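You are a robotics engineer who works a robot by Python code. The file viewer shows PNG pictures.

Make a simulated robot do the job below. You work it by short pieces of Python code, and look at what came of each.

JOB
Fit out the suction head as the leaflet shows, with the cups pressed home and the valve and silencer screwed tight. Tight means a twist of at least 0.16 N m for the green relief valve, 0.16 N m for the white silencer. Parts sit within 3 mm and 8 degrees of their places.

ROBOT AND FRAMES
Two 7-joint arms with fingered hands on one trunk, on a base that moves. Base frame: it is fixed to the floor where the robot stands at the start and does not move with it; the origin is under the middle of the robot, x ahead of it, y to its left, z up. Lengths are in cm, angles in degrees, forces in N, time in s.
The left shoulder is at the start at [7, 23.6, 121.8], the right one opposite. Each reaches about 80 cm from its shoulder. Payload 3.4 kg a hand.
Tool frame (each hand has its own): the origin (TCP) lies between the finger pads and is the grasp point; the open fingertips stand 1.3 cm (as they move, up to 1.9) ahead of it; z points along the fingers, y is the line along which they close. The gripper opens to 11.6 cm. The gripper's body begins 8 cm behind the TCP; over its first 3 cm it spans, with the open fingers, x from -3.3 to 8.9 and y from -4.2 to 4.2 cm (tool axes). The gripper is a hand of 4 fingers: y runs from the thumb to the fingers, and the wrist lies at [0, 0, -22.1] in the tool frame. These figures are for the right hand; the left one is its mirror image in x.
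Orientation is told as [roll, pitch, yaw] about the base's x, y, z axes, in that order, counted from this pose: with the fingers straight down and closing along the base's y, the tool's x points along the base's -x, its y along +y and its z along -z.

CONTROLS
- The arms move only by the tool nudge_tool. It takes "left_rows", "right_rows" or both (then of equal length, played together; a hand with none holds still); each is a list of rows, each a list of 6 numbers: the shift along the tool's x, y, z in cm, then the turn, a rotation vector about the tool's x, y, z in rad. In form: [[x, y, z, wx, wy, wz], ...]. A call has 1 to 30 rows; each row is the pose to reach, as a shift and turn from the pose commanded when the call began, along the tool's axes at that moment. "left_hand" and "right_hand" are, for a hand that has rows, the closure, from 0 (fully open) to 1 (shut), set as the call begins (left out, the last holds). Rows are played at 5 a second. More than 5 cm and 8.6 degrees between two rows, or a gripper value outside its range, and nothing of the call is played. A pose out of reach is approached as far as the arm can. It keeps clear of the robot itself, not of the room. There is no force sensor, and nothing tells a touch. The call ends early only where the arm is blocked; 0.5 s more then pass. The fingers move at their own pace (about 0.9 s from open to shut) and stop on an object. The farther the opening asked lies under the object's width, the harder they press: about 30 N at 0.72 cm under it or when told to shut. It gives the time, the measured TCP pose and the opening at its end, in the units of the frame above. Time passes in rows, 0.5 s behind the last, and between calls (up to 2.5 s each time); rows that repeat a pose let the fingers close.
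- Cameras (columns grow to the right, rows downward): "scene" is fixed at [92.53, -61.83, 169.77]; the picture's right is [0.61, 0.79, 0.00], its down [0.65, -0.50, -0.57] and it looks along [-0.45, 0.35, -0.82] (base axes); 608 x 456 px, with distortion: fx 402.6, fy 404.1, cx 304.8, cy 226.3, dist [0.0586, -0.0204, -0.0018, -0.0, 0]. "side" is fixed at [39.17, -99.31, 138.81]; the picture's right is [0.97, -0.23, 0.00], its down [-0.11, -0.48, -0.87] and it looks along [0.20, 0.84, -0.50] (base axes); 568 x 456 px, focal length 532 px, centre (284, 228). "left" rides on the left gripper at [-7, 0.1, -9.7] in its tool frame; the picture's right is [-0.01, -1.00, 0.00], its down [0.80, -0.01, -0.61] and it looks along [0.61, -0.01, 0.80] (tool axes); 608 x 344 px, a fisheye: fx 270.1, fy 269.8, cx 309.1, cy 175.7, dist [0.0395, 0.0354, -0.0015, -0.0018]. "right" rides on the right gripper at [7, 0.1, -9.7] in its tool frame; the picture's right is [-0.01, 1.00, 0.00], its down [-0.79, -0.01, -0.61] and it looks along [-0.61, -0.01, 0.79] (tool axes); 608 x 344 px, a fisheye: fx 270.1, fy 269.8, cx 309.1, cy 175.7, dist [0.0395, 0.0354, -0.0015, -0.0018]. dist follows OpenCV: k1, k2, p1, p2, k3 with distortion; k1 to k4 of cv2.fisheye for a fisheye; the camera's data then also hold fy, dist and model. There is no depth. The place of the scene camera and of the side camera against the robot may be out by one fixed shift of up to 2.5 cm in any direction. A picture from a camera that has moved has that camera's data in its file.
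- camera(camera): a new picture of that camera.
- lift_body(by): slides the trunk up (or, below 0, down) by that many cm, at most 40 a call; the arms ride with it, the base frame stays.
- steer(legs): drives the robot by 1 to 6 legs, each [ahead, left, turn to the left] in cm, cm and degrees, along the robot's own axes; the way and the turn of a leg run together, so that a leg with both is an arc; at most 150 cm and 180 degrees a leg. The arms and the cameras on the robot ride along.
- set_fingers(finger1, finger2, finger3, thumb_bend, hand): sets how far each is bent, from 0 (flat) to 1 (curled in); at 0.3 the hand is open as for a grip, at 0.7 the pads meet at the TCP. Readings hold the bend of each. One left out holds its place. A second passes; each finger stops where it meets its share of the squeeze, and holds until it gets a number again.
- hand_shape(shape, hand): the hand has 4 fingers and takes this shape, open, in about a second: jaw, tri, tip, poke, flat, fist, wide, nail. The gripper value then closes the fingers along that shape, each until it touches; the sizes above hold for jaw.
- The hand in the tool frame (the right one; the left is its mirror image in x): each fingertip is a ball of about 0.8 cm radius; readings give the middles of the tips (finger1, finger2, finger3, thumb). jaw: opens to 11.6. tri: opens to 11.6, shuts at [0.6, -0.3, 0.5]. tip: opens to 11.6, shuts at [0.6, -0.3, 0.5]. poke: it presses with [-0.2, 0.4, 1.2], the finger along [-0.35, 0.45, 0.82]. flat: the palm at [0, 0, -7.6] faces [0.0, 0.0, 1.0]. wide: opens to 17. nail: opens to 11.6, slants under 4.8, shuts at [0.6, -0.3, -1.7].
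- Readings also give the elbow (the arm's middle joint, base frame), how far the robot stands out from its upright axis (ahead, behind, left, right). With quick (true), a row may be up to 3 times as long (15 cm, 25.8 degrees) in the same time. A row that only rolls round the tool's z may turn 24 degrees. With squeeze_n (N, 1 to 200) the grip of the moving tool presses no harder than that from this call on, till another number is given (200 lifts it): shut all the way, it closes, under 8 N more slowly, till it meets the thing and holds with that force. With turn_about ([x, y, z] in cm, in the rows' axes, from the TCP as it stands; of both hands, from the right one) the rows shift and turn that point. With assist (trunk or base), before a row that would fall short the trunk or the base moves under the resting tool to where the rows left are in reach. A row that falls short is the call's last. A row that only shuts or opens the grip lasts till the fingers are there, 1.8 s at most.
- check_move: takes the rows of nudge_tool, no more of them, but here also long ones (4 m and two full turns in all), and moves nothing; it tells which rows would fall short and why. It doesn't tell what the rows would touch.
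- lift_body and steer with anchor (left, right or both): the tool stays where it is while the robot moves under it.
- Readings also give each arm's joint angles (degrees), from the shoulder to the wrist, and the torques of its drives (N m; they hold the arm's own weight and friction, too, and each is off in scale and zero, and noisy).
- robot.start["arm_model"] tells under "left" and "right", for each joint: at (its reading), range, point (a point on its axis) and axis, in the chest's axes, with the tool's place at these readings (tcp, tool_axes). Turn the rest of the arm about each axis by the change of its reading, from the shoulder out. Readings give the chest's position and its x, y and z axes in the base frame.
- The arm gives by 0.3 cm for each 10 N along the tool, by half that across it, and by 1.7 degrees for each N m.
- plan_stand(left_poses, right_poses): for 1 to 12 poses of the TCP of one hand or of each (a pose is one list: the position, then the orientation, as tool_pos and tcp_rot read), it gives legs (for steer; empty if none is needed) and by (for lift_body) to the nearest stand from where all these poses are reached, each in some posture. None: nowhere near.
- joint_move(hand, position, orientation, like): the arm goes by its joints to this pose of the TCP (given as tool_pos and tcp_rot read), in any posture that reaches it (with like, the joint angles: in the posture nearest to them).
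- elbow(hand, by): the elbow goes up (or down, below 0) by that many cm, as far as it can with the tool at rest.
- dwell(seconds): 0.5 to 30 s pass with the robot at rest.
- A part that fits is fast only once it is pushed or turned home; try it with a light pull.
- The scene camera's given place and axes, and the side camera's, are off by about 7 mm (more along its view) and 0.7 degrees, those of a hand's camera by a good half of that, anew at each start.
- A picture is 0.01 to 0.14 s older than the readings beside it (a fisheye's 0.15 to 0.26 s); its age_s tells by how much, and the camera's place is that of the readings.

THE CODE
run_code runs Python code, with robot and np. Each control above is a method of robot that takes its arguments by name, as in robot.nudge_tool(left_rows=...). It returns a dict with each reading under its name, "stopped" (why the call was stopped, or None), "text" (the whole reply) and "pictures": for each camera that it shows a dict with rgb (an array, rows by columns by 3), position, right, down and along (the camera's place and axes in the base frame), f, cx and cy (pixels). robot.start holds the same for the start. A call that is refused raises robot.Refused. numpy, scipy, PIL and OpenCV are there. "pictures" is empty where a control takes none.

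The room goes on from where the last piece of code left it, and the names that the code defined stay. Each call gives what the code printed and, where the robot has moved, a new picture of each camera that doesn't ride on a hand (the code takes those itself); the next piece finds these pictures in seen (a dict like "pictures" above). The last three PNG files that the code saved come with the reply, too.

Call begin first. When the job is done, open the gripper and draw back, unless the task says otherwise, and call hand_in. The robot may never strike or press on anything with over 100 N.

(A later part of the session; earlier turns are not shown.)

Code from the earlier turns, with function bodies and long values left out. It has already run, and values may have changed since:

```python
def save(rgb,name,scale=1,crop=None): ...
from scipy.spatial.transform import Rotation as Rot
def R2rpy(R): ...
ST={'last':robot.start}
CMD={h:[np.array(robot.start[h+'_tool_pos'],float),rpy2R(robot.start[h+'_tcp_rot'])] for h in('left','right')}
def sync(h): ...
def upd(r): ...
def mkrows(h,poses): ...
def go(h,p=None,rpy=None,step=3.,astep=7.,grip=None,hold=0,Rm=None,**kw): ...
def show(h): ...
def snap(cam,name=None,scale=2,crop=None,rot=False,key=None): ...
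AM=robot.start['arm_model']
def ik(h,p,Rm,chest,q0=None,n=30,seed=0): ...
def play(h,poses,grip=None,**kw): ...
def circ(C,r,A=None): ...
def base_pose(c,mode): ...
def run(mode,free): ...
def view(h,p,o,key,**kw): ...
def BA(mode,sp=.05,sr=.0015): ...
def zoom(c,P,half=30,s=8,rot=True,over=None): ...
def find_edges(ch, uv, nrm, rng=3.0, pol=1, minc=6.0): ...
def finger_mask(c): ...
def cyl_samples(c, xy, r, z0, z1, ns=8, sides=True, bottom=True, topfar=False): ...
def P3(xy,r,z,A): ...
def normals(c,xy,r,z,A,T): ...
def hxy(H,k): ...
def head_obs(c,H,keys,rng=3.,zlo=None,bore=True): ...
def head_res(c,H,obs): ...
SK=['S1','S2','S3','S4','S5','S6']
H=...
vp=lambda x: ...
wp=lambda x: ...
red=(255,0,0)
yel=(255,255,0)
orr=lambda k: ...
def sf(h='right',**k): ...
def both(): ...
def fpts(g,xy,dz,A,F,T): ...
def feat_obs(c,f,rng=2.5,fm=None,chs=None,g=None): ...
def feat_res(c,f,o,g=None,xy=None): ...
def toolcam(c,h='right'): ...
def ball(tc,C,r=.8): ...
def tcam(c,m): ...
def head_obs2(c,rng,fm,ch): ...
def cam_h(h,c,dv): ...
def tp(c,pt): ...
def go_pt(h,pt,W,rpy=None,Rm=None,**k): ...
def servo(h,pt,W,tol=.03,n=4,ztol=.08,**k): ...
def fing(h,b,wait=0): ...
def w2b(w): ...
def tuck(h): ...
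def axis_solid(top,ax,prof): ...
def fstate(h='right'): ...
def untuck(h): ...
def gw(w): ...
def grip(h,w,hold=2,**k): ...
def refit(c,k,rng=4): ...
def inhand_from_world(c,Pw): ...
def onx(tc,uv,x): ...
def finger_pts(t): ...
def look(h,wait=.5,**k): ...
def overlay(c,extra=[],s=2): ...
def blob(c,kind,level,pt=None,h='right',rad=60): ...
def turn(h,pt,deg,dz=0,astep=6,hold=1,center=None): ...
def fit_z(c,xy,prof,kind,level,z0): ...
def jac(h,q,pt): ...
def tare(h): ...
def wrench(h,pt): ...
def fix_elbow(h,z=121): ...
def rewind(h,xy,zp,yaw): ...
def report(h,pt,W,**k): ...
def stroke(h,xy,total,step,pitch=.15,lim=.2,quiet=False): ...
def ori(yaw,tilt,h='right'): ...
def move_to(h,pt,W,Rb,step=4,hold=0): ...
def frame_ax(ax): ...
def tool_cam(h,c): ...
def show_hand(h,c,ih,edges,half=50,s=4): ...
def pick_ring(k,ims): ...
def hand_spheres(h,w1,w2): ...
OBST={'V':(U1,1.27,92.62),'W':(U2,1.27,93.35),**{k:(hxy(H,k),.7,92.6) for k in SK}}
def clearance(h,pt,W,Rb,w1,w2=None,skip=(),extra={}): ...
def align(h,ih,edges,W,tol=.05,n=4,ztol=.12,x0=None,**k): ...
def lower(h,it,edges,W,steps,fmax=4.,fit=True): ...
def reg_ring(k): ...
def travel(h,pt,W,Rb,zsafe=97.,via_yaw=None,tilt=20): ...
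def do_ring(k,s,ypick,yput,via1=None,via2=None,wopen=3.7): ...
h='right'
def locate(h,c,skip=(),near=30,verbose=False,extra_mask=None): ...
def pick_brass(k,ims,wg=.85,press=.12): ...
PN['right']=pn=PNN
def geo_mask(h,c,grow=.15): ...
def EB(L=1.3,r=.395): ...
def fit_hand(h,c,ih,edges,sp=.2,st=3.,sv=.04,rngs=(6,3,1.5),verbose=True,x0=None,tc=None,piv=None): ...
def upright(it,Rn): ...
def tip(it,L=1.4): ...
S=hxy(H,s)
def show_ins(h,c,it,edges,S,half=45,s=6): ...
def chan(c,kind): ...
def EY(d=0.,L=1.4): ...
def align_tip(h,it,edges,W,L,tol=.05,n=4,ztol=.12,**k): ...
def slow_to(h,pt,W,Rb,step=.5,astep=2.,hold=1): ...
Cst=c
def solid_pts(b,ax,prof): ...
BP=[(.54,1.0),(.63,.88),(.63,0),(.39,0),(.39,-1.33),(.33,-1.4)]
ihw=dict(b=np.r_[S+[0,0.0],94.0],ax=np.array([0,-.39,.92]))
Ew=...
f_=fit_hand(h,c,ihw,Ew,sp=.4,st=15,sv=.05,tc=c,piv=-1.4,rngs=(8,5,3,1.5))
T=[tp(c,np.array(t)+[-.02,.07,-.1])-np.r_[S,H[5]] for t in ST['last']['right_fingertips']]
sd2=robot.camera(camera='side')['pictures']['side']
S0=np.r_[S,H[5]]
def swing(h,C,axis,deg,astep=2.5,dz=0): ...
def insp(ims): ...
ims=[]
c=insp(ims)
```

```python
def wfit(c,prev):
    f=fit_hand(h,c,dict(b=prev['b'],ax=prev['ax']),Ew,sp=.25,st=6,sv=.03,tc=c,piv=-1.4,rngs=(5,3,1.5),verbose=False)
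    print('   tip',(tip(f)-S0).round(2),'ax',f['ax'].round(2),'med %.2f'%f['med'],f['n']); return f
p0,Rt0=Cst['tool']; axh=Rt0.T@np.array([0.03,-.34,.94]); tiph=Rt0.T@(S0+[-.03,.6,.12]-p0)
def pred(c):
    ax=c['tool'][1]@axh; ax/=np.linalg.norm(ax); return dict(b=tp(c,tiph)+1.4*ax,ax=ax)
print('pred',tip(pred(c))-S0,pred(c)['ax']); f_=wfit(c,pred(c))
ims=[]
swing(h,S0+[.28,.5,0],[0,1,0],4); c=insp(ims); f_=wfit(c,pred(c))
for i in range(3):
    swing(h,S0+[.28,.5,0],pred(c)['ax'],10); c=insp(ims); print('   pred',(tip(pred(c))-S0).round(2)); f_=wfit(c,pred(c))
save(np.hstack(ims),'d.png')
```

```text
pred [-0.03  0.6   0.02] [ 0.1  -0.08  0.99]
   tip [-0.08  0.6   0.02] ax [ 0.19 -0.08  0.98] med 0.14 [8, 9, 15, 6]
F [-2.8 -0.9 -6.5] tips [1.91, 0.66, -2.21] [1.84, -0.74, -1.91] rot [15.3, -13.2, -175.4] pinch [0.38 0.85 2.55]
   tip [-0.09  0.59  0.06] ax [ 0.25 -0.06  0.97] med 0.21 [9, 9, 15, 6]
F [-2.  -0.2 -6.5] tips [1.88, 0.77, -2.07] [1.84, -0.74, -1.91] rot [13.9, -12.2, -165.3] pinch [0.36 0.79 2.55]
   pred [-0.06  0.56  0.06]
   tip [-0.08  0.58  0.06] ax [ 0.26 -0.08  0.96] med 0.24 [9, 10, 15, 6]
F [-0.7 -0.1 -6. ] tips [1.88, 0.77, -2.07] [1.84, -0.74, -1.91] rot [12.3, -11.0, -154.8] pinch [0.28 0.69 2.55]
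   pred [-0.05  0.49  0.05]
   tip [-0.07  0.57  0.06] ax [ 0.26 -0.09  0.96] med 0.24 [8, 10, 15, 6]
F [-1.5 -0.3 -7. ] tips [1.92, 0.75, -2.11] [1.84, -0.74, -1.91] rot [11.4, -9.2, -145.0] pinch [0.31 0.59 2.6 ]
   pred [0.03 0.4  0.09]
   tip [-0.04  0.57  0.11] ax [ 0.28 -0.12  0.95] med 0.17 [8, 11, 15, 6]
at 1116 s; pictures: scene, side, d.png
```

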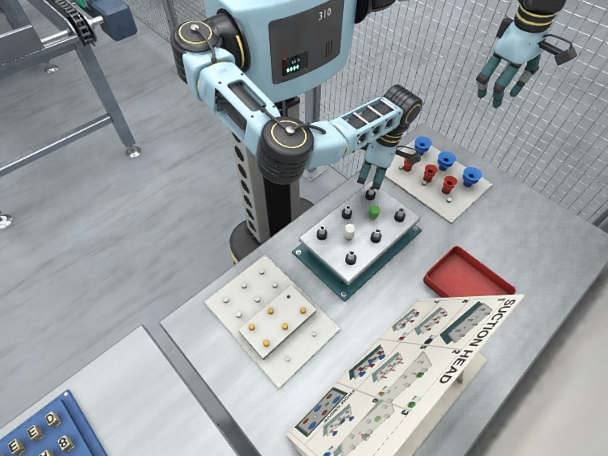

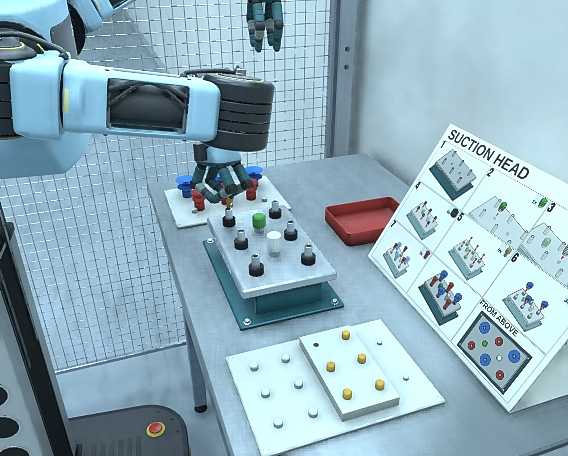

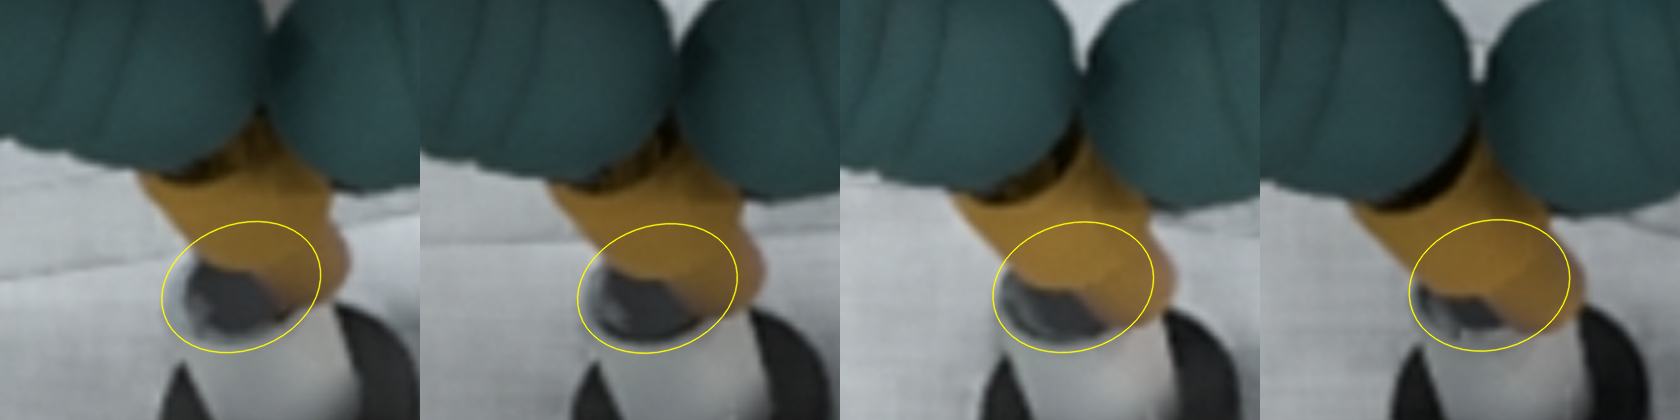

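```python
def repred(c,f):
    global axh,tiph
    p,Rt=c['tool']; axh=Rt.T@f['ax']; tiph=Rt.T@(tip(f)-p)
ims=[]; repred(c,f_)
for i in range(3):
    swing(h,tip(f_)+[.15,-.05,0],f_['ax'],12); c=insp(ims); print('   pred',(tip(pred(c))-S0).round(2)); f_=wfit(c,pred(c)); repred(c,f_)
    if ST['last']['right_joint torques'][0]>10.2: break
sd2=robot.camera(camera='side')['pictures']['side']
ims.append(zoom(sd2,np.r_[S,93.5],21,10,rot=False))
save(np.hstack(ims),'d.png'); show(h)
```

```text
F [-1.6  0.5 -6.6] tips [1.81, 0.96, -2.16] [1.84, -0.74, -1.91] rot [9.6, -6.0, -133.3] pinch [0.28 0.32 2.57]
   pred [0.   0.4  0.08]
   tip [-0.09  0.54  0.11] ax [ 0.34 -0.19  0.92] med 0.16 [7, 12, 15, 6]
F [-1.   1.1 -7.7] tips [1.81, 0.96, -2.16] [1.84, -0.74, -1.91] rot [9.3, -1.7, -122.4] pinch [0.18 0.24 2.54]
   pred [-0.13  0.54  0.08]
   tip [-0.13  0.53  0.08] ax [ 0.35 -0.2   0.91] med 0.14 [7, 12, 15, 6]
F [-0.1  1.6 -8.1] tips [1.81, 0.96, -2.16] [1.84, -0.74, -1.91] rot [9.2, 3.6, -110.9] pinch [0.15 0.15 2.56]
   pred [-0.14  0.58  0.12]
   tip [-0.12  0.55  0.11] ax [ 0.34 -0.17  0.92] med 0.13 [7, 11, 15, 6]
t 1120.9 right pos [51.09, -8.64, 93.26] rot [9.2, 3.6, -110.9] w 0.13 err [ 0.08 -0.1   0.3 ] 
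   q [83.0, 16.0, -102.1, 114.8, -112.2, 82.1, -56.8] tau [8.44, -0.87, 4.12, 0.84, 0.38, -0.09, 0.01] elb [49.54, -38.99, 120.85]
at 1121 s; pictures: scene, side, d.png
```

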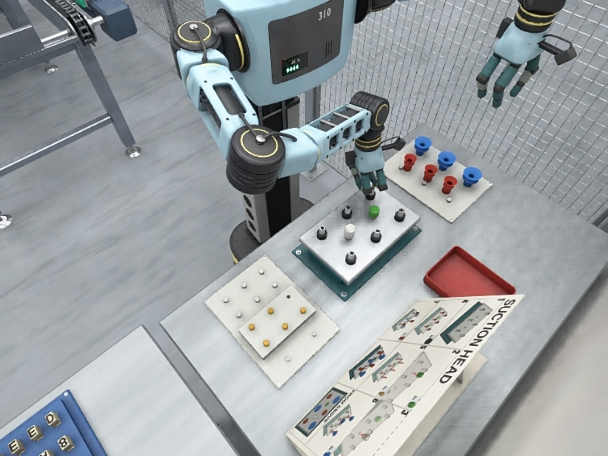

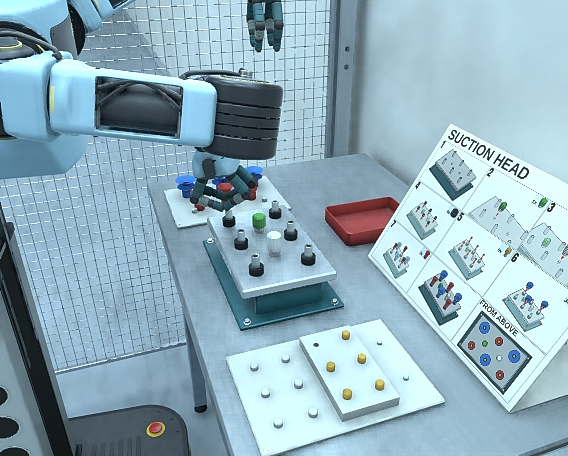

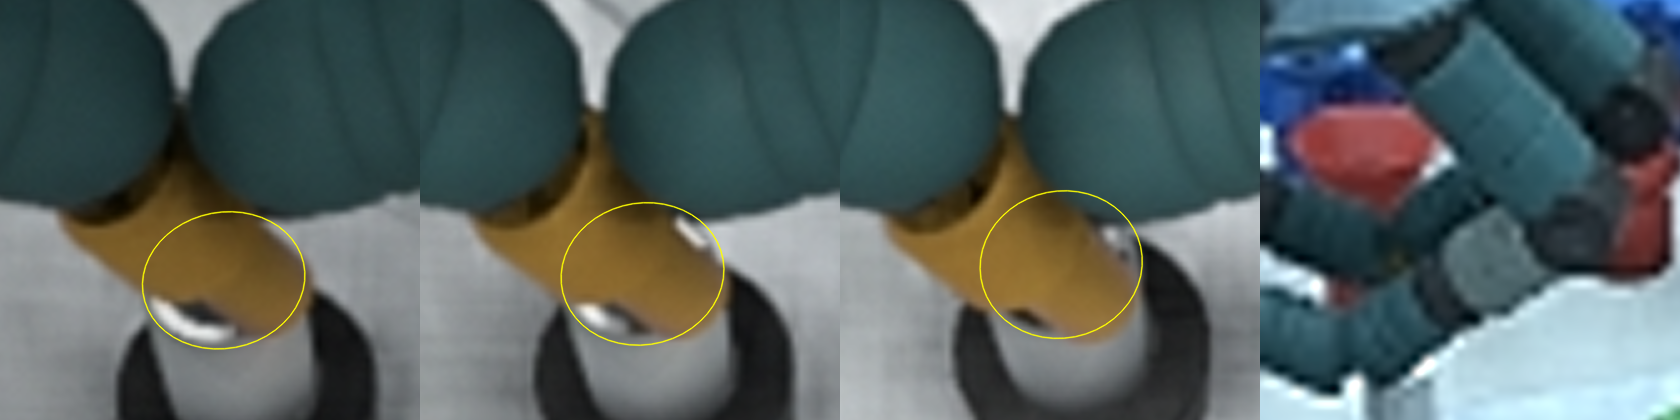

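```python
def rel(c,f):
    A=frame_ax(f['ax']); top=f['b']+f['ax']; ty=c['tool'][1][:,1]; e2=ty-f['ax']*(ty@f['ax']); e2/=np.linalg.norm(e2); B=np.stack([np.cross(e2,f['ax']),e2,f['ax']],1)
    for j in(0,3):
        T=tp(c,np.array(c['tips'][j])+[-.02,.07,-.1]); print('  finger',j,'rel. top (fwd,toolY,up)',(B.T@(T-top)).round(2),'world',(T-S0).round(2))
    print('  axis in tool',(c['tool'][1].T@f['ax']).round(2))
Ew2=Ew+[(.54,1.0,'near','light',1,8)]
f2=fit_hand(h,c,dict(b=f_['b'],ax=f_['ax']),Ew2,sp=.25,st=8,sv=.05,tc=c,piv=-1.4,rngs=(5,3,1.5))
print(tip(f2)-S0,f2['ax']); rel(c,f2)
tcx=c; ovf=[(ball(c,tp(c,np.array(c['tips'][j])+[-.02,.07,-.1])),(0,255,255)) for j in(0,3)]
save(np.hstack([zoom(c,np.r_[S,94.2],55,7),zoom(c,np.r_[S,94.2],55,7,over=[(x,red) for x in solid_pts(f2['b'],f2['ax'],BP)]+ovf+[(circ(S0,r),yel) for r in(.47,.7)])]),'d.png')
```

```text
inhand (fwd,y,up) [-0.05, 0.15, 0.22] tilt [3.4, 0.5] med 0.16 [6, 10, 15, 6, 13]
[-0.08  0.66  0.36] [ 0.35 -0.23  0.91]
  finger 0 rel. top (fwd,toolY,up) [0.26 0.04 0.67] world [ 0.92 -0.29  3.11]
  finger 3 rel. top (fwd,toolY,up) [ 0.24 -1.25 -0.47] world [-0.58  0.36  2.6 ]
  axis in tool [-0.04  0.55 -0.84]
at 1121 s; pictures: d.png
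```

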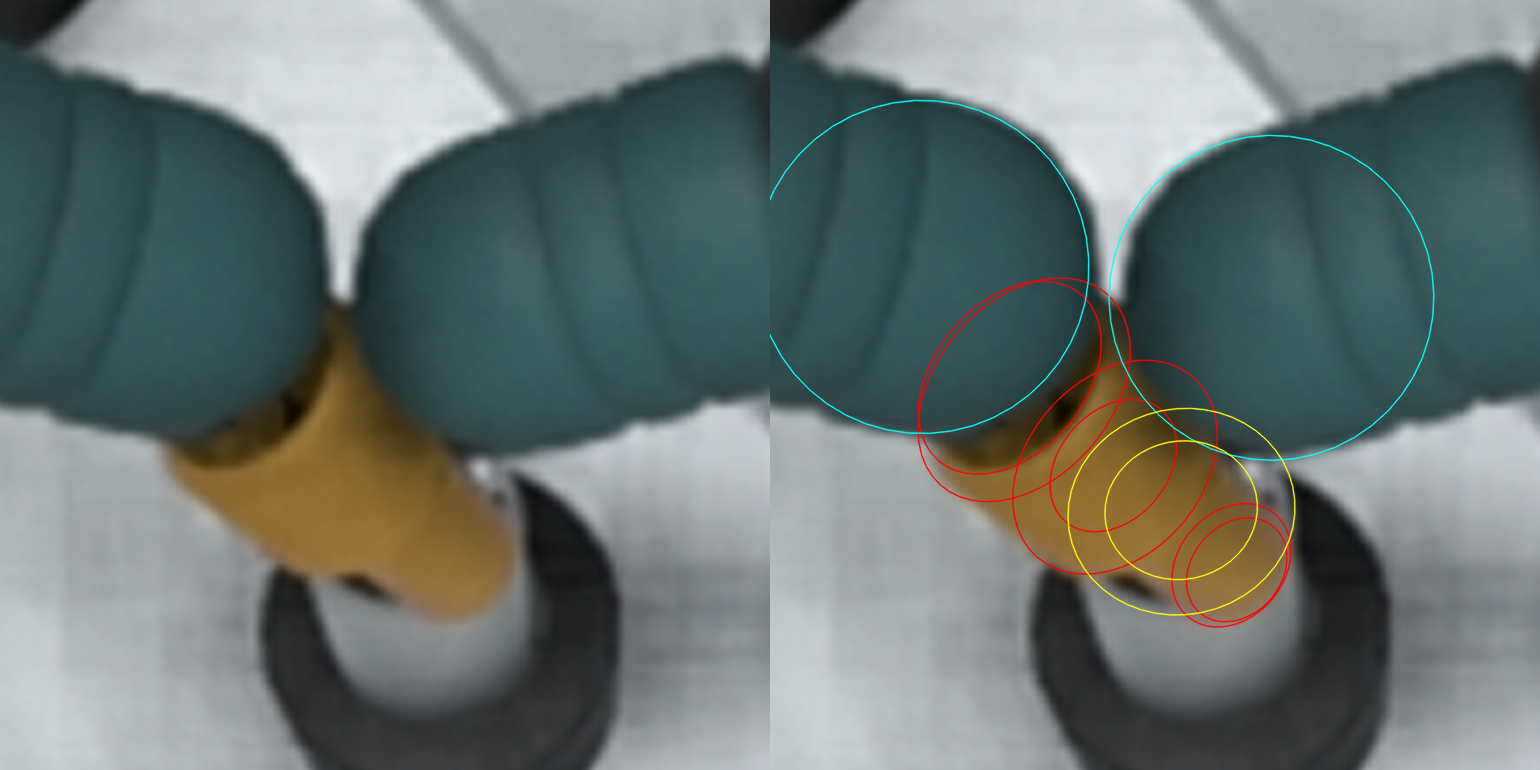

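```python
def rot_between(a,b):
    a=np.array(a,float)/np.linalg.norm(a); b=np.array(b,float)/np.linalg.norm(b); v=np.cross(a,b); s=np.linalg.norm(v); return v/s,np.degrees(np.arctan2(s,a@b))
foot=S0+[-.05,.5,0]
axn,an=rot_between(f_['ax'],[0.02,-.2,.98]); print(axn,an)
Q1=Rot.from_rotvec(axn*np.radians(an)).as_matrix(); p0,Ra=CMD[h]; L=[(foot+Q1@(p0-foot),Q1@Ra)]
for d in(25,50,75,100,110):
    Q=Rot.from_rotvec(np.array([0.02,-.2,.98])*np.radians(d)).as_matrix()@Q1; L.append((foot+Q@(p0-foot),Q@Ra))
r=robot.check_move(right_rows=mkrows(h,L)); print(r['text'])
ch=np.array(ST['last']['chest position']); q=ST['last']['right_joint angles']
def nail_spheres(w):
    out=[]
    for x in(1.9,-1.9):
        B=np.array([2.7,-8.1]); T=np.array([w/2+.8,-1.85]); L1,L2=4.9,4.75; d=T-B; n=np.linalg.norm(d); a=(L1**2-L2**2+n*n)/(2*n); K=B+d*a/n+np.sqrt(max(L1**2-a*a,0))*np.array([d[1],-d[0]])/n
        for s in(1,-1):
            for p,q,ra,rb in((T,K,.9,1.25),(K,B,1.3,1.4)):
                for f in np.linspace(0,1,8): P=p+(q-p)*f; out.append([x,P[0]*s,P[1],ra+(rb-ra)*f])
    return np.array(out+[[7.8,0,-10.8,2.6],[0,0,-11.5,4.5]])
def clear_n(p,Rb,w,skip=()):
    Sx=nail_spheres(w); C=p+Sx[:,:3]@Rb.T; best=[(round(float((C[:,2]-Sx[:,3]).min()-89.17),2),'plate')]
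    for k,(xy,r,z1) in {**OBST,**{'r'+k:(hxy(H,k),1.35,90.55) for k in SK}}.items():
        if k in skip: continue
        d=np.hypot(np.maximum(np.linalg.norm(C[:,:2]-xy,axis=1)-r,0),np.maximum(C[:,2]-z1,0))-Sx[:,3]; best.append((round(float(d.min()),2),k))
    return sorted(best)[:3]
for p,Rb in L:
    s_=ik(h,p,Rb,ch,q0=q,n=1); 
    if s_: q=s_[0]
    print(R2rpy(Rb),np.round(q) if s_ else None,clear_n(p,Rb,.3))
```

```text
[ 0.05 -0.98 -0.2 ] 18.891704997239252
every row is in reach
right fingertips at the last pose, as now bent (base frame): [[51.8, -7.1, 95.4], [55.6, -7.3, 94.8], [55.6, -8.1, 94.0], [51.7, -8.2, 94.1]]
[  26.     11.08 -112.68] [  94.    6. -117.  122. -126.   80.  -30.] [(1.08, 'S1'), (2.92, 'rS1'), (3.14, 'plate')]
[ 30.9   12.43 -87.16] [ 102.   10. -127.  129. -140.   65.  -42.] [(0.93, 'S1'), (2.52, 'plate'), (2.77, 'rS1')]
[ 35.92  11.57 -61.6 ] [  92.   28. -123.  131. -153.   54.  -75.] [(0.78, 'S1'), (1.82, 'V'), (2.04, 'plate')]
[ 40.06   8.69 -36.36] [  90.   36. -122.  127. -147.   34. -110.] [(0.36, 'S2'), (0.67, 'S1'), (0.75, 'rS2')]
[ 42.54   4.35 -11.56] [ 106.   26. -137.  118. -124.    6. -142.] [(-0.14, 'V'), (0.62, 'S1'), (0.84, 'S2')]
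[42.97  2.39 -1.74] [ 113.   17. -146.  113. -135.   -7. -132.] [(-0.79, 'V'), (0.62, 'S1'), (1.16, 'S2')]
at 1121 s; pictures: scene, side
```

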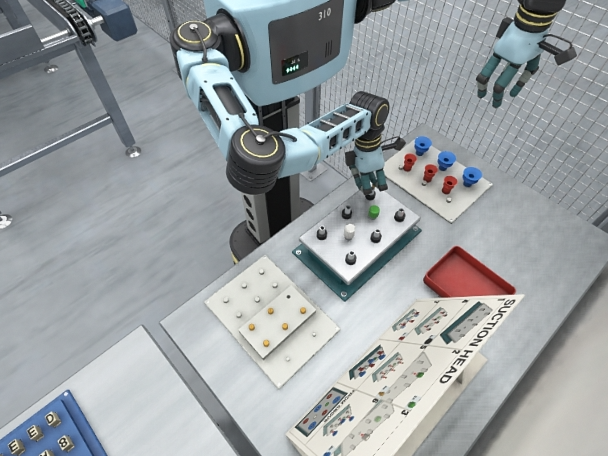

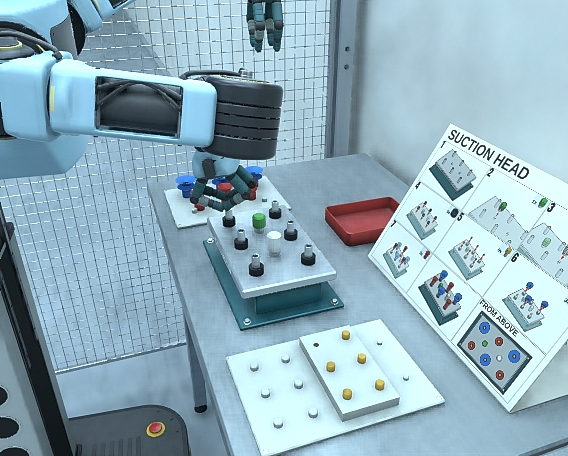

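```python
nail1=np.array(c['tips'][0])+[-.02,.07,-.1]+[0,-.15,.89]
N0=tp(c,nail1); foot=S0+[.1,.47,0]; print('nail',N0-S0)
pre=(CMD[h][0]+CMD[h][1]@nail1)-N0; print('preload',pre)
axn,an=rot_between(f_['ax'],[0.04,-.02,1]); Ra=CMD[h][1].copy(); Rb=ori(249,1); rv=Rot.from_matrix(Rb@Ra.T).as_rotvec()
def upr(t):
    Q=Rot.from_rotvec(axn*np.radians(an*t)).as_matrix(); Rt=Rot.from_rotvec(rv*t).as_matrix()@Ra
    return foot+Q@(N0-foot)+pre-Rt@nail1,Rt
ims=[]; fp=dict(b=f_['b'],ax=f_['ax'])
for t0,t1 in((0,.3),(.3,.6)):
    play(h,[upr(t) for t in np.linspace(t0,t1,4)[1:]]+[upr(t1)]); c=insp(ims)
    Q=Rot.from_rotvec(axn*np.radians(an*(t1-t0))).as_matrix(); fp=dict(b=foot+Q@(fp['b']-foot),ax=Q@fp['ax']); fp=wfit(c,fp); rel(c,fp)
save(np.hstack(ims),'d.png',1.5)
```

```text
nail [ 0.94 -0.25  2.21]
preload [-0.09 -0.11 -0.24]
F [-0.5  1.3 -7.7] tips [1.91, 0.8, -2.21] [1.84, -0.74, -1.91] rot [6.5, 2.3, -111.1] pinch [0.01 0.21 2.63]
   tip [-0.15  0.56  0.1 ] ax [ 0.26 -0.13  0.96] med 0.13 [9, 10, 15, 6]
  finger 0 rel. top (fwd,toolY,up) [0.19 0.07 0.85] world [ 0.69 -0.08  3.18]
  finger 3 rel. top (fwd,toolY,up) [ 0.26 -1.22 -0.05] world [-0.72  0.42  2.69]
  axis in tool [ 0.    0.41 -0.91]
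F [ 0.2  0.1 -5.4] tips [1.94, 0.71, -2.22] [1.84, -0.74, -1.91] rot [3.8, 0.9, -111.1] pinch [-0.25  0.33  2.72]
   tip [-0.17  0.57  0.08] ax [ 0.13 -0.07  0.99] med 0.12 [14, 7, 15, 6]
  finger 0 rel. top (fwd,toolY,up) [0.15 0.23 0.83] world [0.39 0.1  3.24]
  finger 3 rel. top (fwd,toolY,up) [ 0.26 -1.13  0.22] world [-0.97  0.53  2.83]
  axis in tool [-0.01  0.21 -0.98]
at 1123 s; pictures: scene, side, d.png
```

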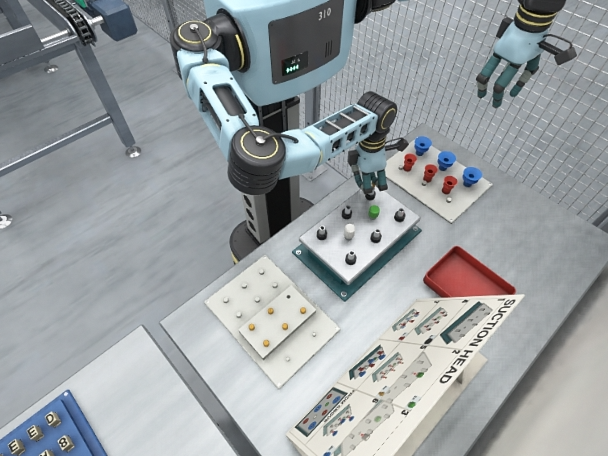

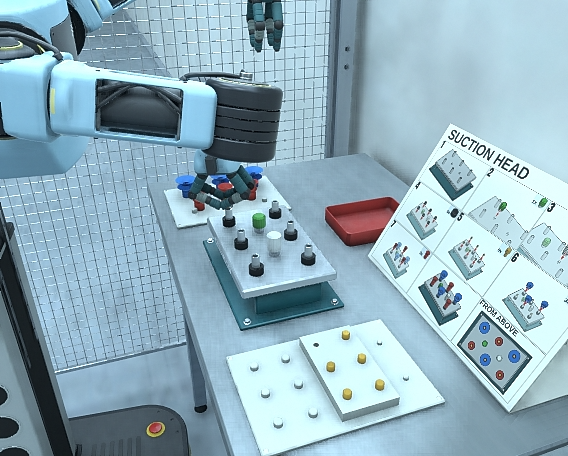

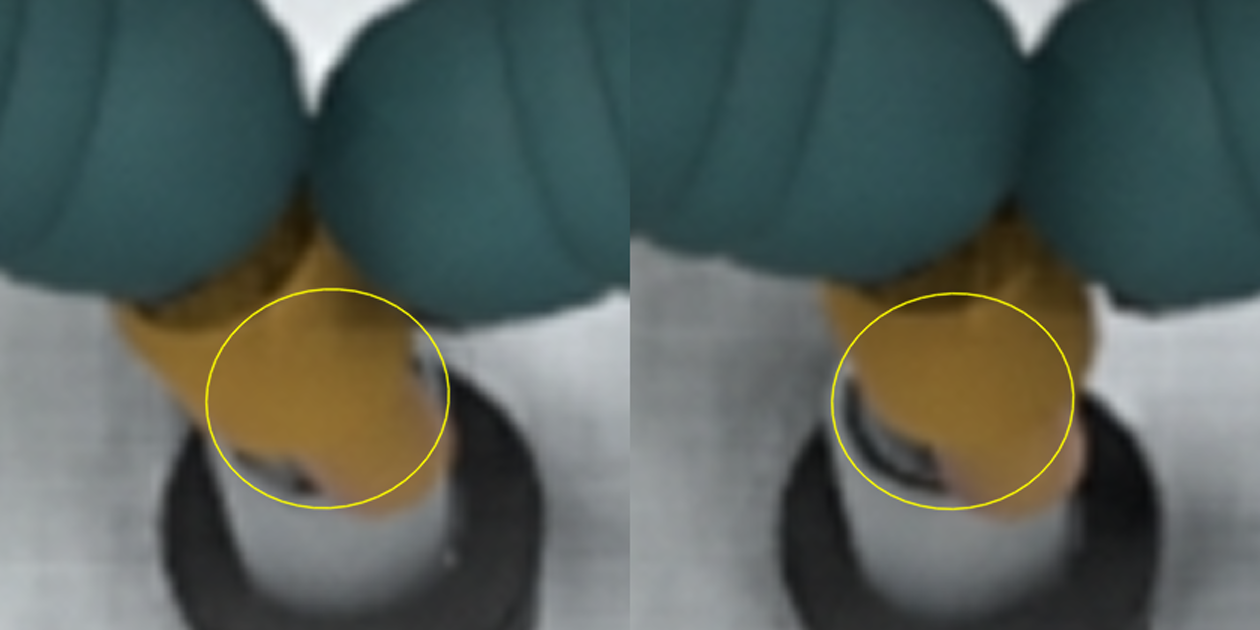

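```python
import inspect
print(foot,axn,an,fp,S0,N0,pre,nail1,rv)
ims=[]; c=insp(ims); fp2=wfit(c,fp); rel(c,fp2)
save(ims[0],'a.png'); save(c['rgb'][::-1,::-1],'b.png',2)
```

```text
[51.49 -6.35 92.58] [-0.45 -0.89 -0.  ] 19.92171009871508 {'b': array([51.4 , -6.35, 94.05]), 'ax': array([ 0.13, -0.07,  0.99]), 'x': array([-0.01, -0.  ,  0.  , -0.01, -0.05]), 'med': np.float64(0.11735667921029913), 'n': [14, 7, 15, 6], 'ih': {'b': array([51.47, -6.37, 94.03]), 'ax': array([ 0.17, -0.09,  0.98])}} [51.39 -6.82 92.58] [52.33 -7.07 94.8 ] [-0.09 -0.11 -0.24] [ 1.79  0.88 -1.37] [-0.01  0.17  0.  ]
F [ 0.2  0.1 -5.4] tips [1.94, 0.71, -2.22] [1.84, -0.74, -1.91] rot [3.8, 0.9, -111.1] pinch [-0.25  0.33  2.72]
   tip [-0.16  0.57  0.08] ax [ 0.12 -0.07  0.99] med 0.11 [14, 7, 15, 7]
  finger 0 rel. top (fwd,toolY,up) [0.17 0.23 0.82] world [0.39 0.1  3.24]
  finger 3 rel. top (fwd,toolY,up) [ 0.27 -1.12  0.22] world [-0.97  0.53  2.83]
  axis in tool [-0.01  0.21 -0.98]
at 1123 s; pictures: a.png, b.png
```

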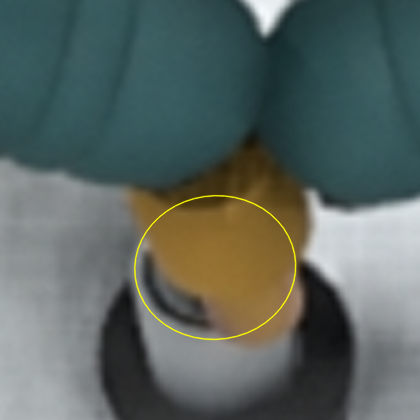

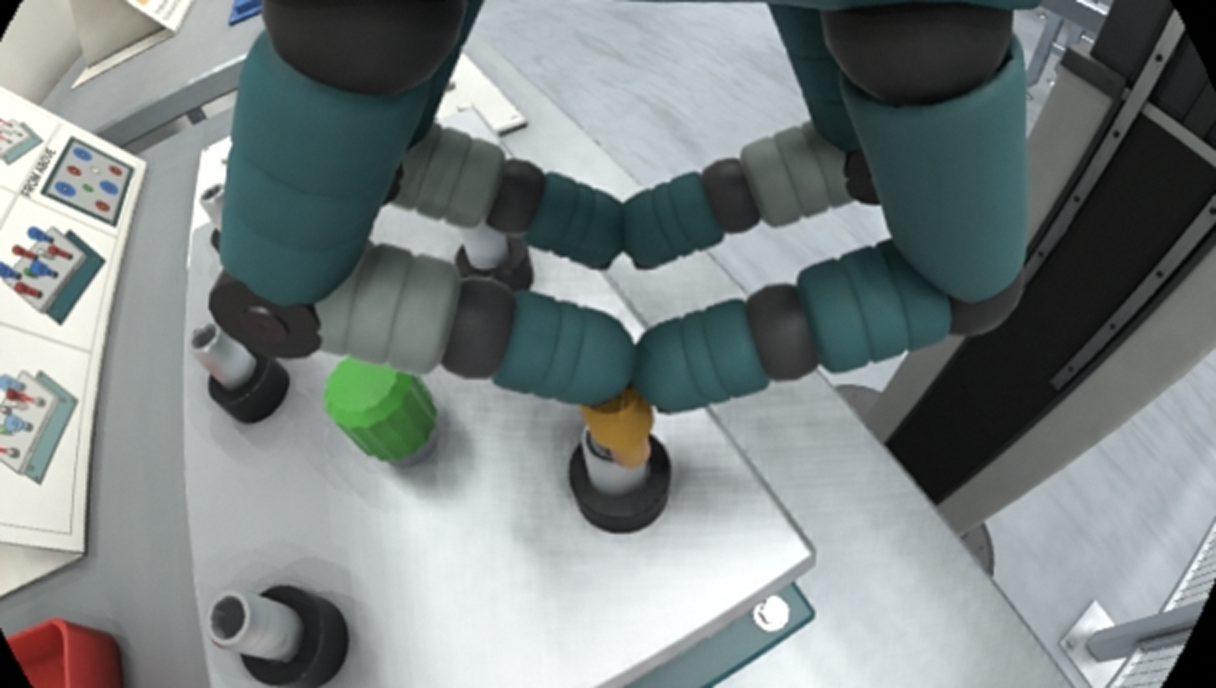

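```python
r=upd(robot.hand_shape(shape='poke',hand='left')); print(r['text'])
cs=snap('scene'); cd=snap('side'); cl=snap('left')
save(cs['rgb'],'a.png',2); save(cd['rgb'],'b.png',2); save(cl['rgb'][::-1,::-1],'c.png',2)
```

```text
t: 1124.6
left_tool_pos: [62.93, 11.03, 120.03]
left_tcp_rot: [0.1, -0.2, -0.2]
left_width: 0.01
left_shape: poke
left_bend: [0.73, 0.73, 0.73, 0.23]
left_fingertips: [[-1.92, 1.2, -1.66], [1.88, 1.07, -1.66], [1.89, -1.13, -1.66], [-0.25, 0.4, 0.52]]
left_joint angles: [112.4, 47.1, -88.0, 94.9, -73.2, 106.6, -39.6]
left_joint torques: [12.2, -0.85, 5.14, -1.17, 0.06, -0.02, 0.08]
left_elbow: [42.22, 31.64, 132.93]
right_tool_pos: [50.52, -8.43, 93.39]
right_tcp_rot: [3.8, 0.9, -111.1]
right_width: 0.06
right_shape: nail
right_bend: [0.77, 0.77, 0.76, 0.51]
right_fingertips: [[1.97, 0.61, -2.16], [-1.87, 0.54, -1.82], [-1.89, -0.57, -1.77], [1.84, -0.74, -1.91]]
right_joint angles: [82.2, 15.6, -99.9, 111.3, -105.3, 82.7, -61.2]
right_joint torques: [9.33, -0.78, 4.88, 0.04, 0.1, 0.15, 0.09]
right_elbow: [49.78, -38.45, 120.22]
trunk travel left (down, up): [-75.5, 18.5]
robot x, y, heading: [15.98, -9.5, -0.1]
stands out: [56.5, 26.3, 48.4, 33.8]
chest position: [16.2, -9.99, 124.78]
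chest axes: [[1.0, -0.0026, -0.0024], [0.0026, 1.0, -0.0009], [0.0024, 0.0008, 1.0]]
at 1125 s; pictures: scene, side, a.png, b.png, c.png
```

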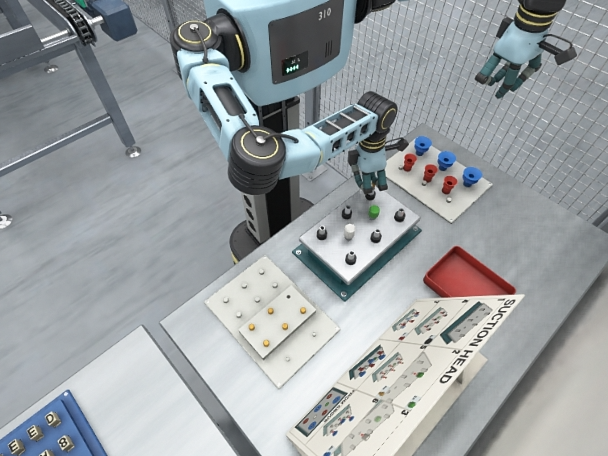

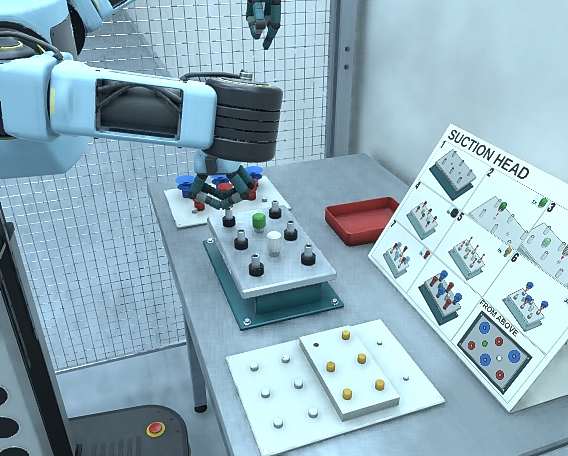

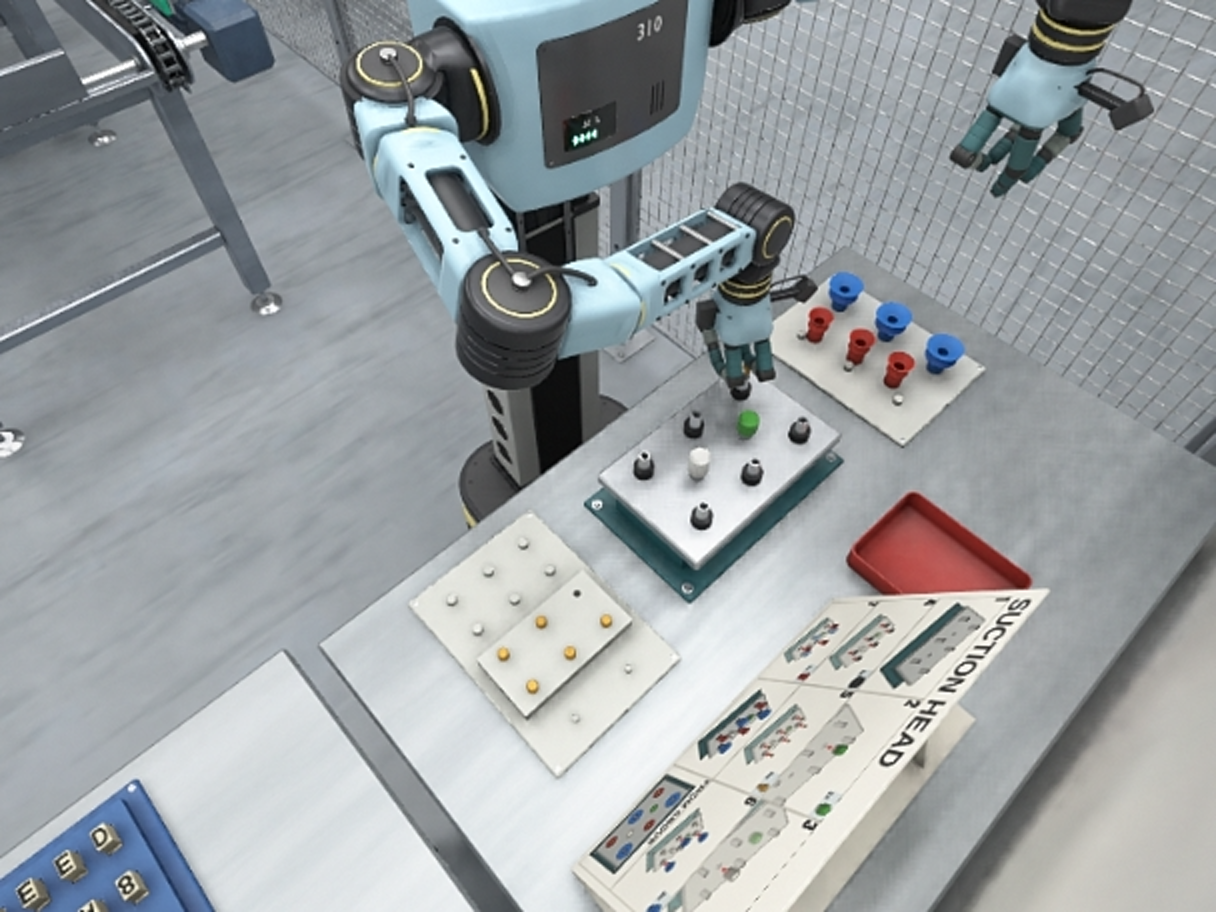

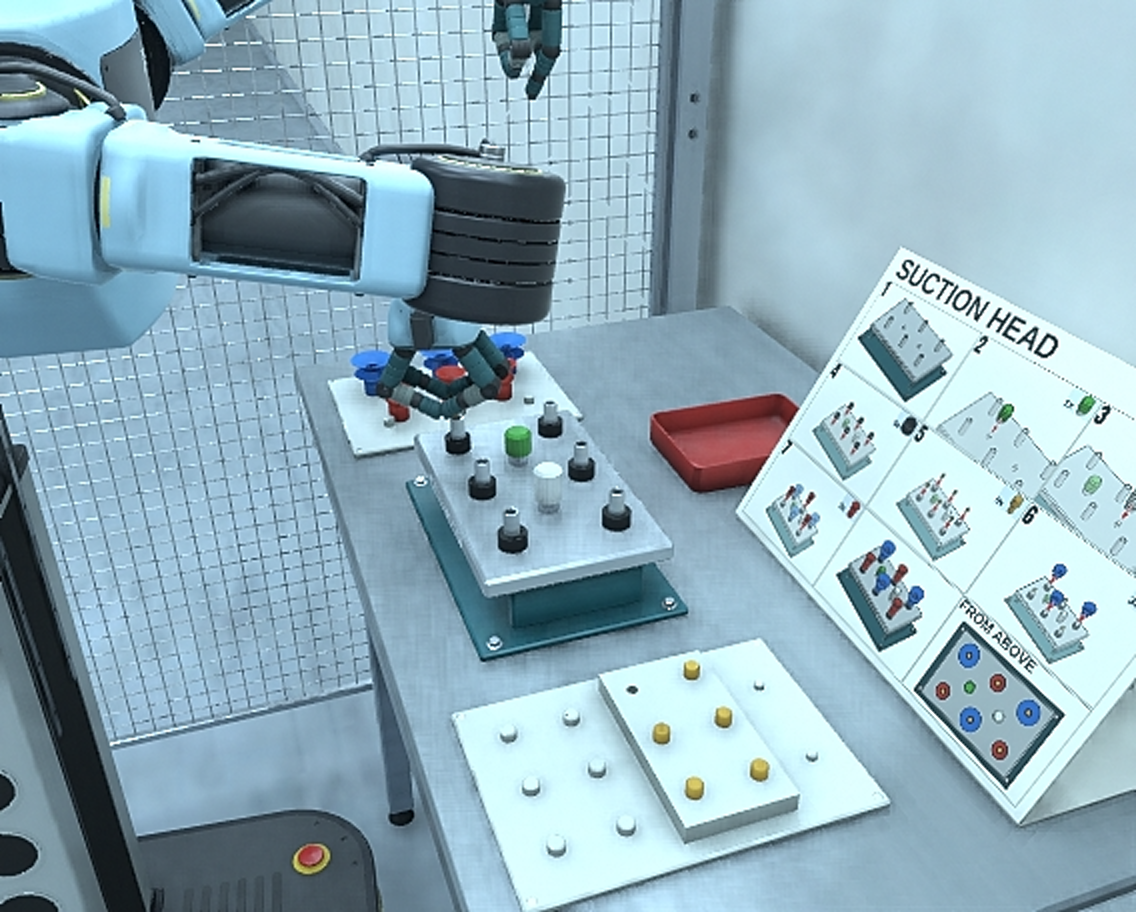

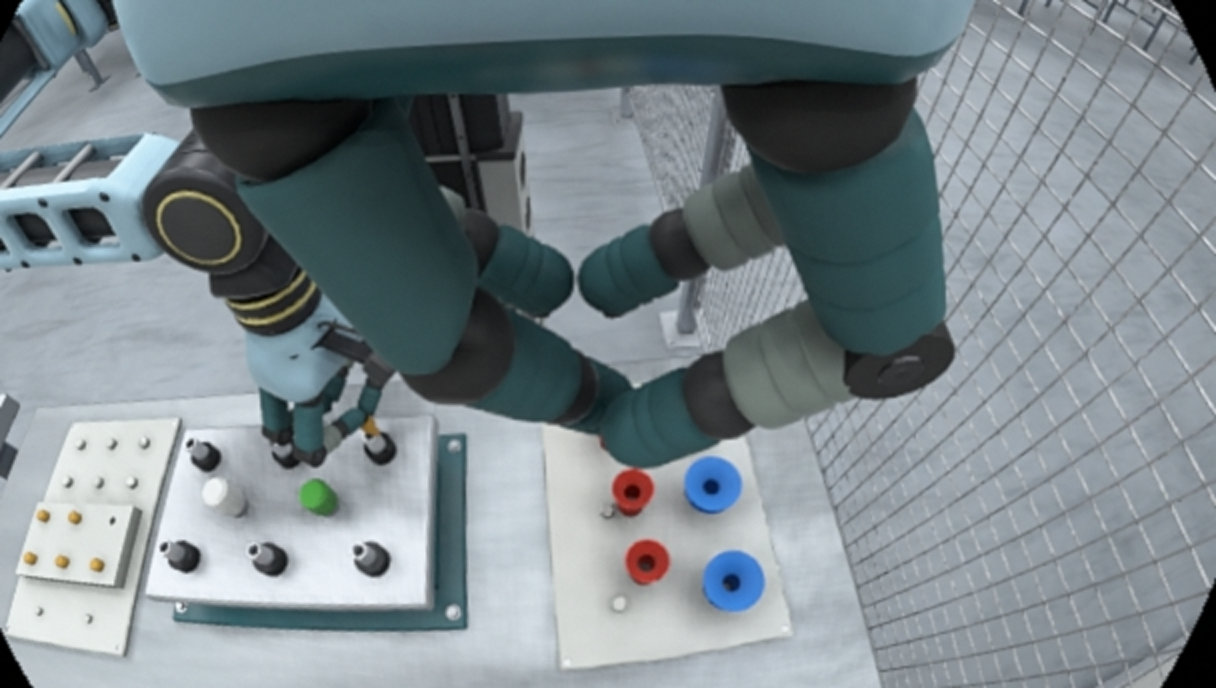

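```python
def finger_sph(B,T,out):
    B=np.array(B,float); T=np.array(T,float); L1,L2=4.9,4.75; d=T-B; n=np.linalg.norm(d); a=min((L1**2-L2**2+n*n)/(2*n),L1)
    o=np.array(out,float); o=o-d*(o@d)/n**2; o/=np.linalg.norm(o); K=B+d*a/n+np.sqrt(max(L1**2-a*a,0))*o; S_=[]
    for p,q,ra,rb in((T,K,.85,1.3),(K,B,1.3,1.4)):
        for f in np.linspace(0,1,8): S_.append([*(p+(q-p)*f),ra+(rb-ra)*f])
    return S_
def hand_sph(hh,tips):
    sx=1 if hh=='right' else -1; S_=[]
    for T,(x,y) in zip(tips,((1.9,1),(-1.9,1),(-1.9,-1),(1.9,-1))): S_+=finger_sph([sx*x,2.7*y,-8.1],T,[0,y,0])
    S_+=[[sx*7.3,0,-10.5,2.6],[sx*5,0,-12.5,2.2],[0,1.2,-11.3,4],[0,-1.2,-11.3,4],[0,0,-15,4],[0,0,-18.5,4],[0,0,-22.1,5.2]]
    return np.array(S_)
def wsph(Sx,p,Rm): return np.c_[p+Sx[:,:3]@Rm.T,Sx[:,3]]
def gap(A,B): return (np.linalg.norm(A[:,None,:3]-B[None,:,:3],axis=2)-A[:,None,3]-B[None,:,3]).min()
r=ST['last']; RS=wsph(hand_sph('right',r['right_fingertips']),*c['tool']); LS=hand_sph('left',r['left_fingertips']); PK=np.array(r['left_fingertips'][3])
def Rleft(psi,pit,roll):
    psi,pit,roll=np.radians([psi,pit,roll]); z=np.array([np.sin(psi)*np.cos(pit),-np.cos(psi)*np.cos(pit),-np.sin(pit)]); x=np.array([0,0,-1.]); x=x-z*(x@z); x/=np.linalg.norm(x); y=np.cross(z,x)
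    return np.stack([x,y,z],1)@Rot.from_rotvec([0,0,roll]).as_matrix()
u_=np.array([-.27,.96,0]); Pend=S0+u_*1.25+[0,0,.5]
def envgap(A):
    pl=np.hypot(np.maximum(A[:,1]-(-2.5),0),np.maximum(A[:,2]-89.17,0))-A[:,3]
    cu=np.hypot(np.maximum(11-A[:,1],0),np.maximum(A[:,2]-87.2,0))-A[:,3]; tb=A[:,2]-83-A[:,3]
    st=min((np.hypot(np.maximum(np.linalg.norm(A[:,:2]-hxy(H,k),axis=1)-r_,0),np.maximum(A[:,2]-z_,0))-A[:,3]).min() for k,r_,z_ in(('S1',1.3,90.55),('S4',1.3,92.6)))
    return min(pl.min(),cu.min(),tb.min(),st)
res_=[]
for psi in(-30,-20,-10,0,10,20,30):
  for pit in(0,8,16,24):
    for roll in range(-180,180,20):
        Rb=Rleft(psi,pit,roll); A=wsph(LS,Pend-Rb@PK,Rb); g1=gap(A[:24],RS); g2=gap(np.r_[A[:48],A[52:]],RS); res_.append((round(min(g2,envgap(A)),2),psi,pit,roll,round(g2,2),round(envgap(A),2),round(gap(A[64:],RS),1)))
res_.sort(reverse=True)
for x in res_[:25]: print(x)
print(AM['left']['range'])
```

```text
(np.float64(1.0), -20, 8, 160, np.float64(1.0), np.float64(1.15), np.float64(4.7))
(np.float64(0.98), -10, 8, 160, np.float64(0.98), np.float64(1.45), np.float64(4.8))
(np.float64(0.95), -10, 8, 140, np.float64(1.05), np.float64(0.95), np.float64(4.6))
(np.float64(0.93), 0, 8, 0, np.float64(0.93), np.float64(1.21), np.float64(1.2))
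(np.float64(0.88), -20, 8, -180, np.float64(0.88), np.float64(1.61), np.float64(4.9))
(np.float64(0.87), -20, 8, 140, np.float64(0.91), np.float64(0.87), np.float64(4.5))
(np.float64(0.85), 0, 8, 140, np.float64(0.85), np.float64(1.07), np.float64(4.8))
(np.float64(0.85), -20, 8, -160, np.float64(0.85), np.float64(1.04), np.float64(4.6))
(np.float64(0.84), -10, 8, 0, np.float64(0.84), np.float64(1.17), np.float64(0.8))
(np.float64(0.81), -30, 8, 0, np.float64(0.81), np.float64(1.12), np.float64(0.8))
(np.float64(0.76), -10, 8, -180, np.float64(0.76), np.float64(1.62), np.float64(5.0))
(np.float64(0.72), 0, 0, 160, np.float64(0.97), np.float64(0.72), np.float64(6.4))
(np.float64(0.72), -10, 0, 160, np.float64(1.29), np.float64(0.72), np.float64(6.2))
(np.float64(0.72), -20, 0, 160, np.float64(1.33), np.float64(0.72), np.float64(6.1))
(np.float64(0.71), -20, 8, 0, np.float64(0.71), np.float64(1.12), np.float64(0.7))
(np.float64(0.7), -10, 16, 140, np.float64(0.7), np.float64(1.46), np.float64(3.1))
(np.float64(0.69), 10, 8, 0, np.float64(0.69), np.float64(1.15), np.float64(1.7))
(np.float64(0.69), -10, 8, -160, np.float64(0.69), np.float64(0.97), np.float64(4.5))
(np.float64(0.69), -30, 8, -160, np.float64(0.69), np.float64(1.06), np.float64(4.7))
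(np.float64(0.68), 0, 16, 20, np.float64(0.68), np.float64(0.89), np.float64(1.2))
(np.float64(0.67), -20, 16, -140, np.float64(0.67), np.float64(1.07), np.float64(2.6))
(np.float64(0.66), -10, 16, 160, np.float64(0.66), np.float64(1.58), np.float64(3.3))
(np.float64(0.66), -10, 16, 120, np.float64(0.75), np.float64(0.66), np.float64(3.0))
(np.float64(0.66), -20, 16, 160, np.float64(0.66), np.float64(1.46), np.float64(3.2))
(np.float64(0.61), -30, 8, -180, np.float64(0.61), np.float64(1.59), np.float64(5.0))
[[-66.0, 170.0], [-23.0, 147.0], [-147.0, 147.0], [2.0, 144.0], [-164.0, 164.0], [-115.0, 115.0], [-172.0, 172.0]]
at 1125 s; pictures: none, as the robot has not moved
```

```python
def lt(tag):
    r=ST['last']; print(tag,r['left_shape'] if 'left_shape' in r else None,r['left_bend'],r['left_fingertips'])
sync('left')
upd(robot.hand_shape(shape='nail',hand='left')); lt('nail')
go('left',grip=1.,hold=8,squeeze_n=5); lt('shut')
upd(robot.dwell(seconds=1)); lt('shut')
for b in(.5,.55,.6,.65,.7):
    upd(robot.set_fingers(thumb_bend=b,hand='left')); lt(b)
    if b==.65: save(snap('left')['rgb'][::-1,::-1],'c.png',2)
ims=[]; c=insp(ims); fp=wfit(c,fp); rel(c,fp); save(ims[0],'a.png')
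```

```text
nail nail [0.31, 0.31, 0.31, 0.3] [[-1.85, 6.43, 0.53], [1.95, 6.44, 0.45], [1.91, -6.43, 0.49], [-1.76, -6.51, 0.55]]
shut nail [0.75, 0.76, 0.76, 0.57] [[-1.85, 0.77, -1.75], [1.94, 0.63, -1.69], [1.91, -0.58, -1.66], [-1.87, -0.39, -1.84]]
shut nail [0.75, 0.76, 0.76, 0.57] [[-1.85, 0.77, -1.75], [1.94, 0.63, -1.69], [1.91, -0.58, -1.66], [-1.87, -0.39, -1.84]]
0.5 fingers [0.78, 0.76, 0.76, 0.5] [[-1.89, 0.37, -1.99], [1.94, 0.63, -1.69], [1.91, -0.58, -1.66], [-1.87, -1.48, -0.78]]
0.55 fingers [0.78, 0.76, 0.76, 0.56] [[-1.89, 0.37, -1.99], [1.94, 0.63, -1.69], [1.91, -0.58, -1.66], [-1.97, -1.95, -0.09]]
0.6 fingers [0.78, 0.76, 0.76, 0.59] [[-1.89, 0.37, -1.99], [1.94, 0.63, -1.69], [1.91, -0.58, -1.66], [-1.84, -2.18, 0.4]]
0.65 fingers [0.78, 0.76, 0.76, 0.66] [[-1.89, 0.37, -1.99], [1.94, 0.63, -1.69], [1.91, -0.58, -1.66], [-1.88, -1.58, 0.49]]
0.7 fingers [0.78, 0.76, 0.76, 0.7] [[-1.89, 0.37, -1.99], [1.94, 0.63, -1.69], [1.91, -0.58, -1.66], [-1.85, -0.9, 0.5]]
F [ 0.5  0.5 -5.4] tips [1.97, 0.61, -2.16] [1.84, -0.74, -1.91] rot [3.8, 0.9, -111.1] pinch [-0.37  0.32  2.68]
   tip [-0.17  0.56  0.08] ax [ 0.07 -0.06  1.  ] med 0.11 [14, 7, 15, 9]
  finger 0 rel. top (fwd,toolY,up) [0.16 0.23 0.68] world [0.2  0.16 3.13]
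  finger 3 rel. top (fwd,toolY,up) [ 0.29 -1.07  0.24] world [-1.09  0.52  2.79]
  axis in tool [-0.01  0.15 -0.99]
at 1139 s; pictures: scene, side, c.png, a.png
```

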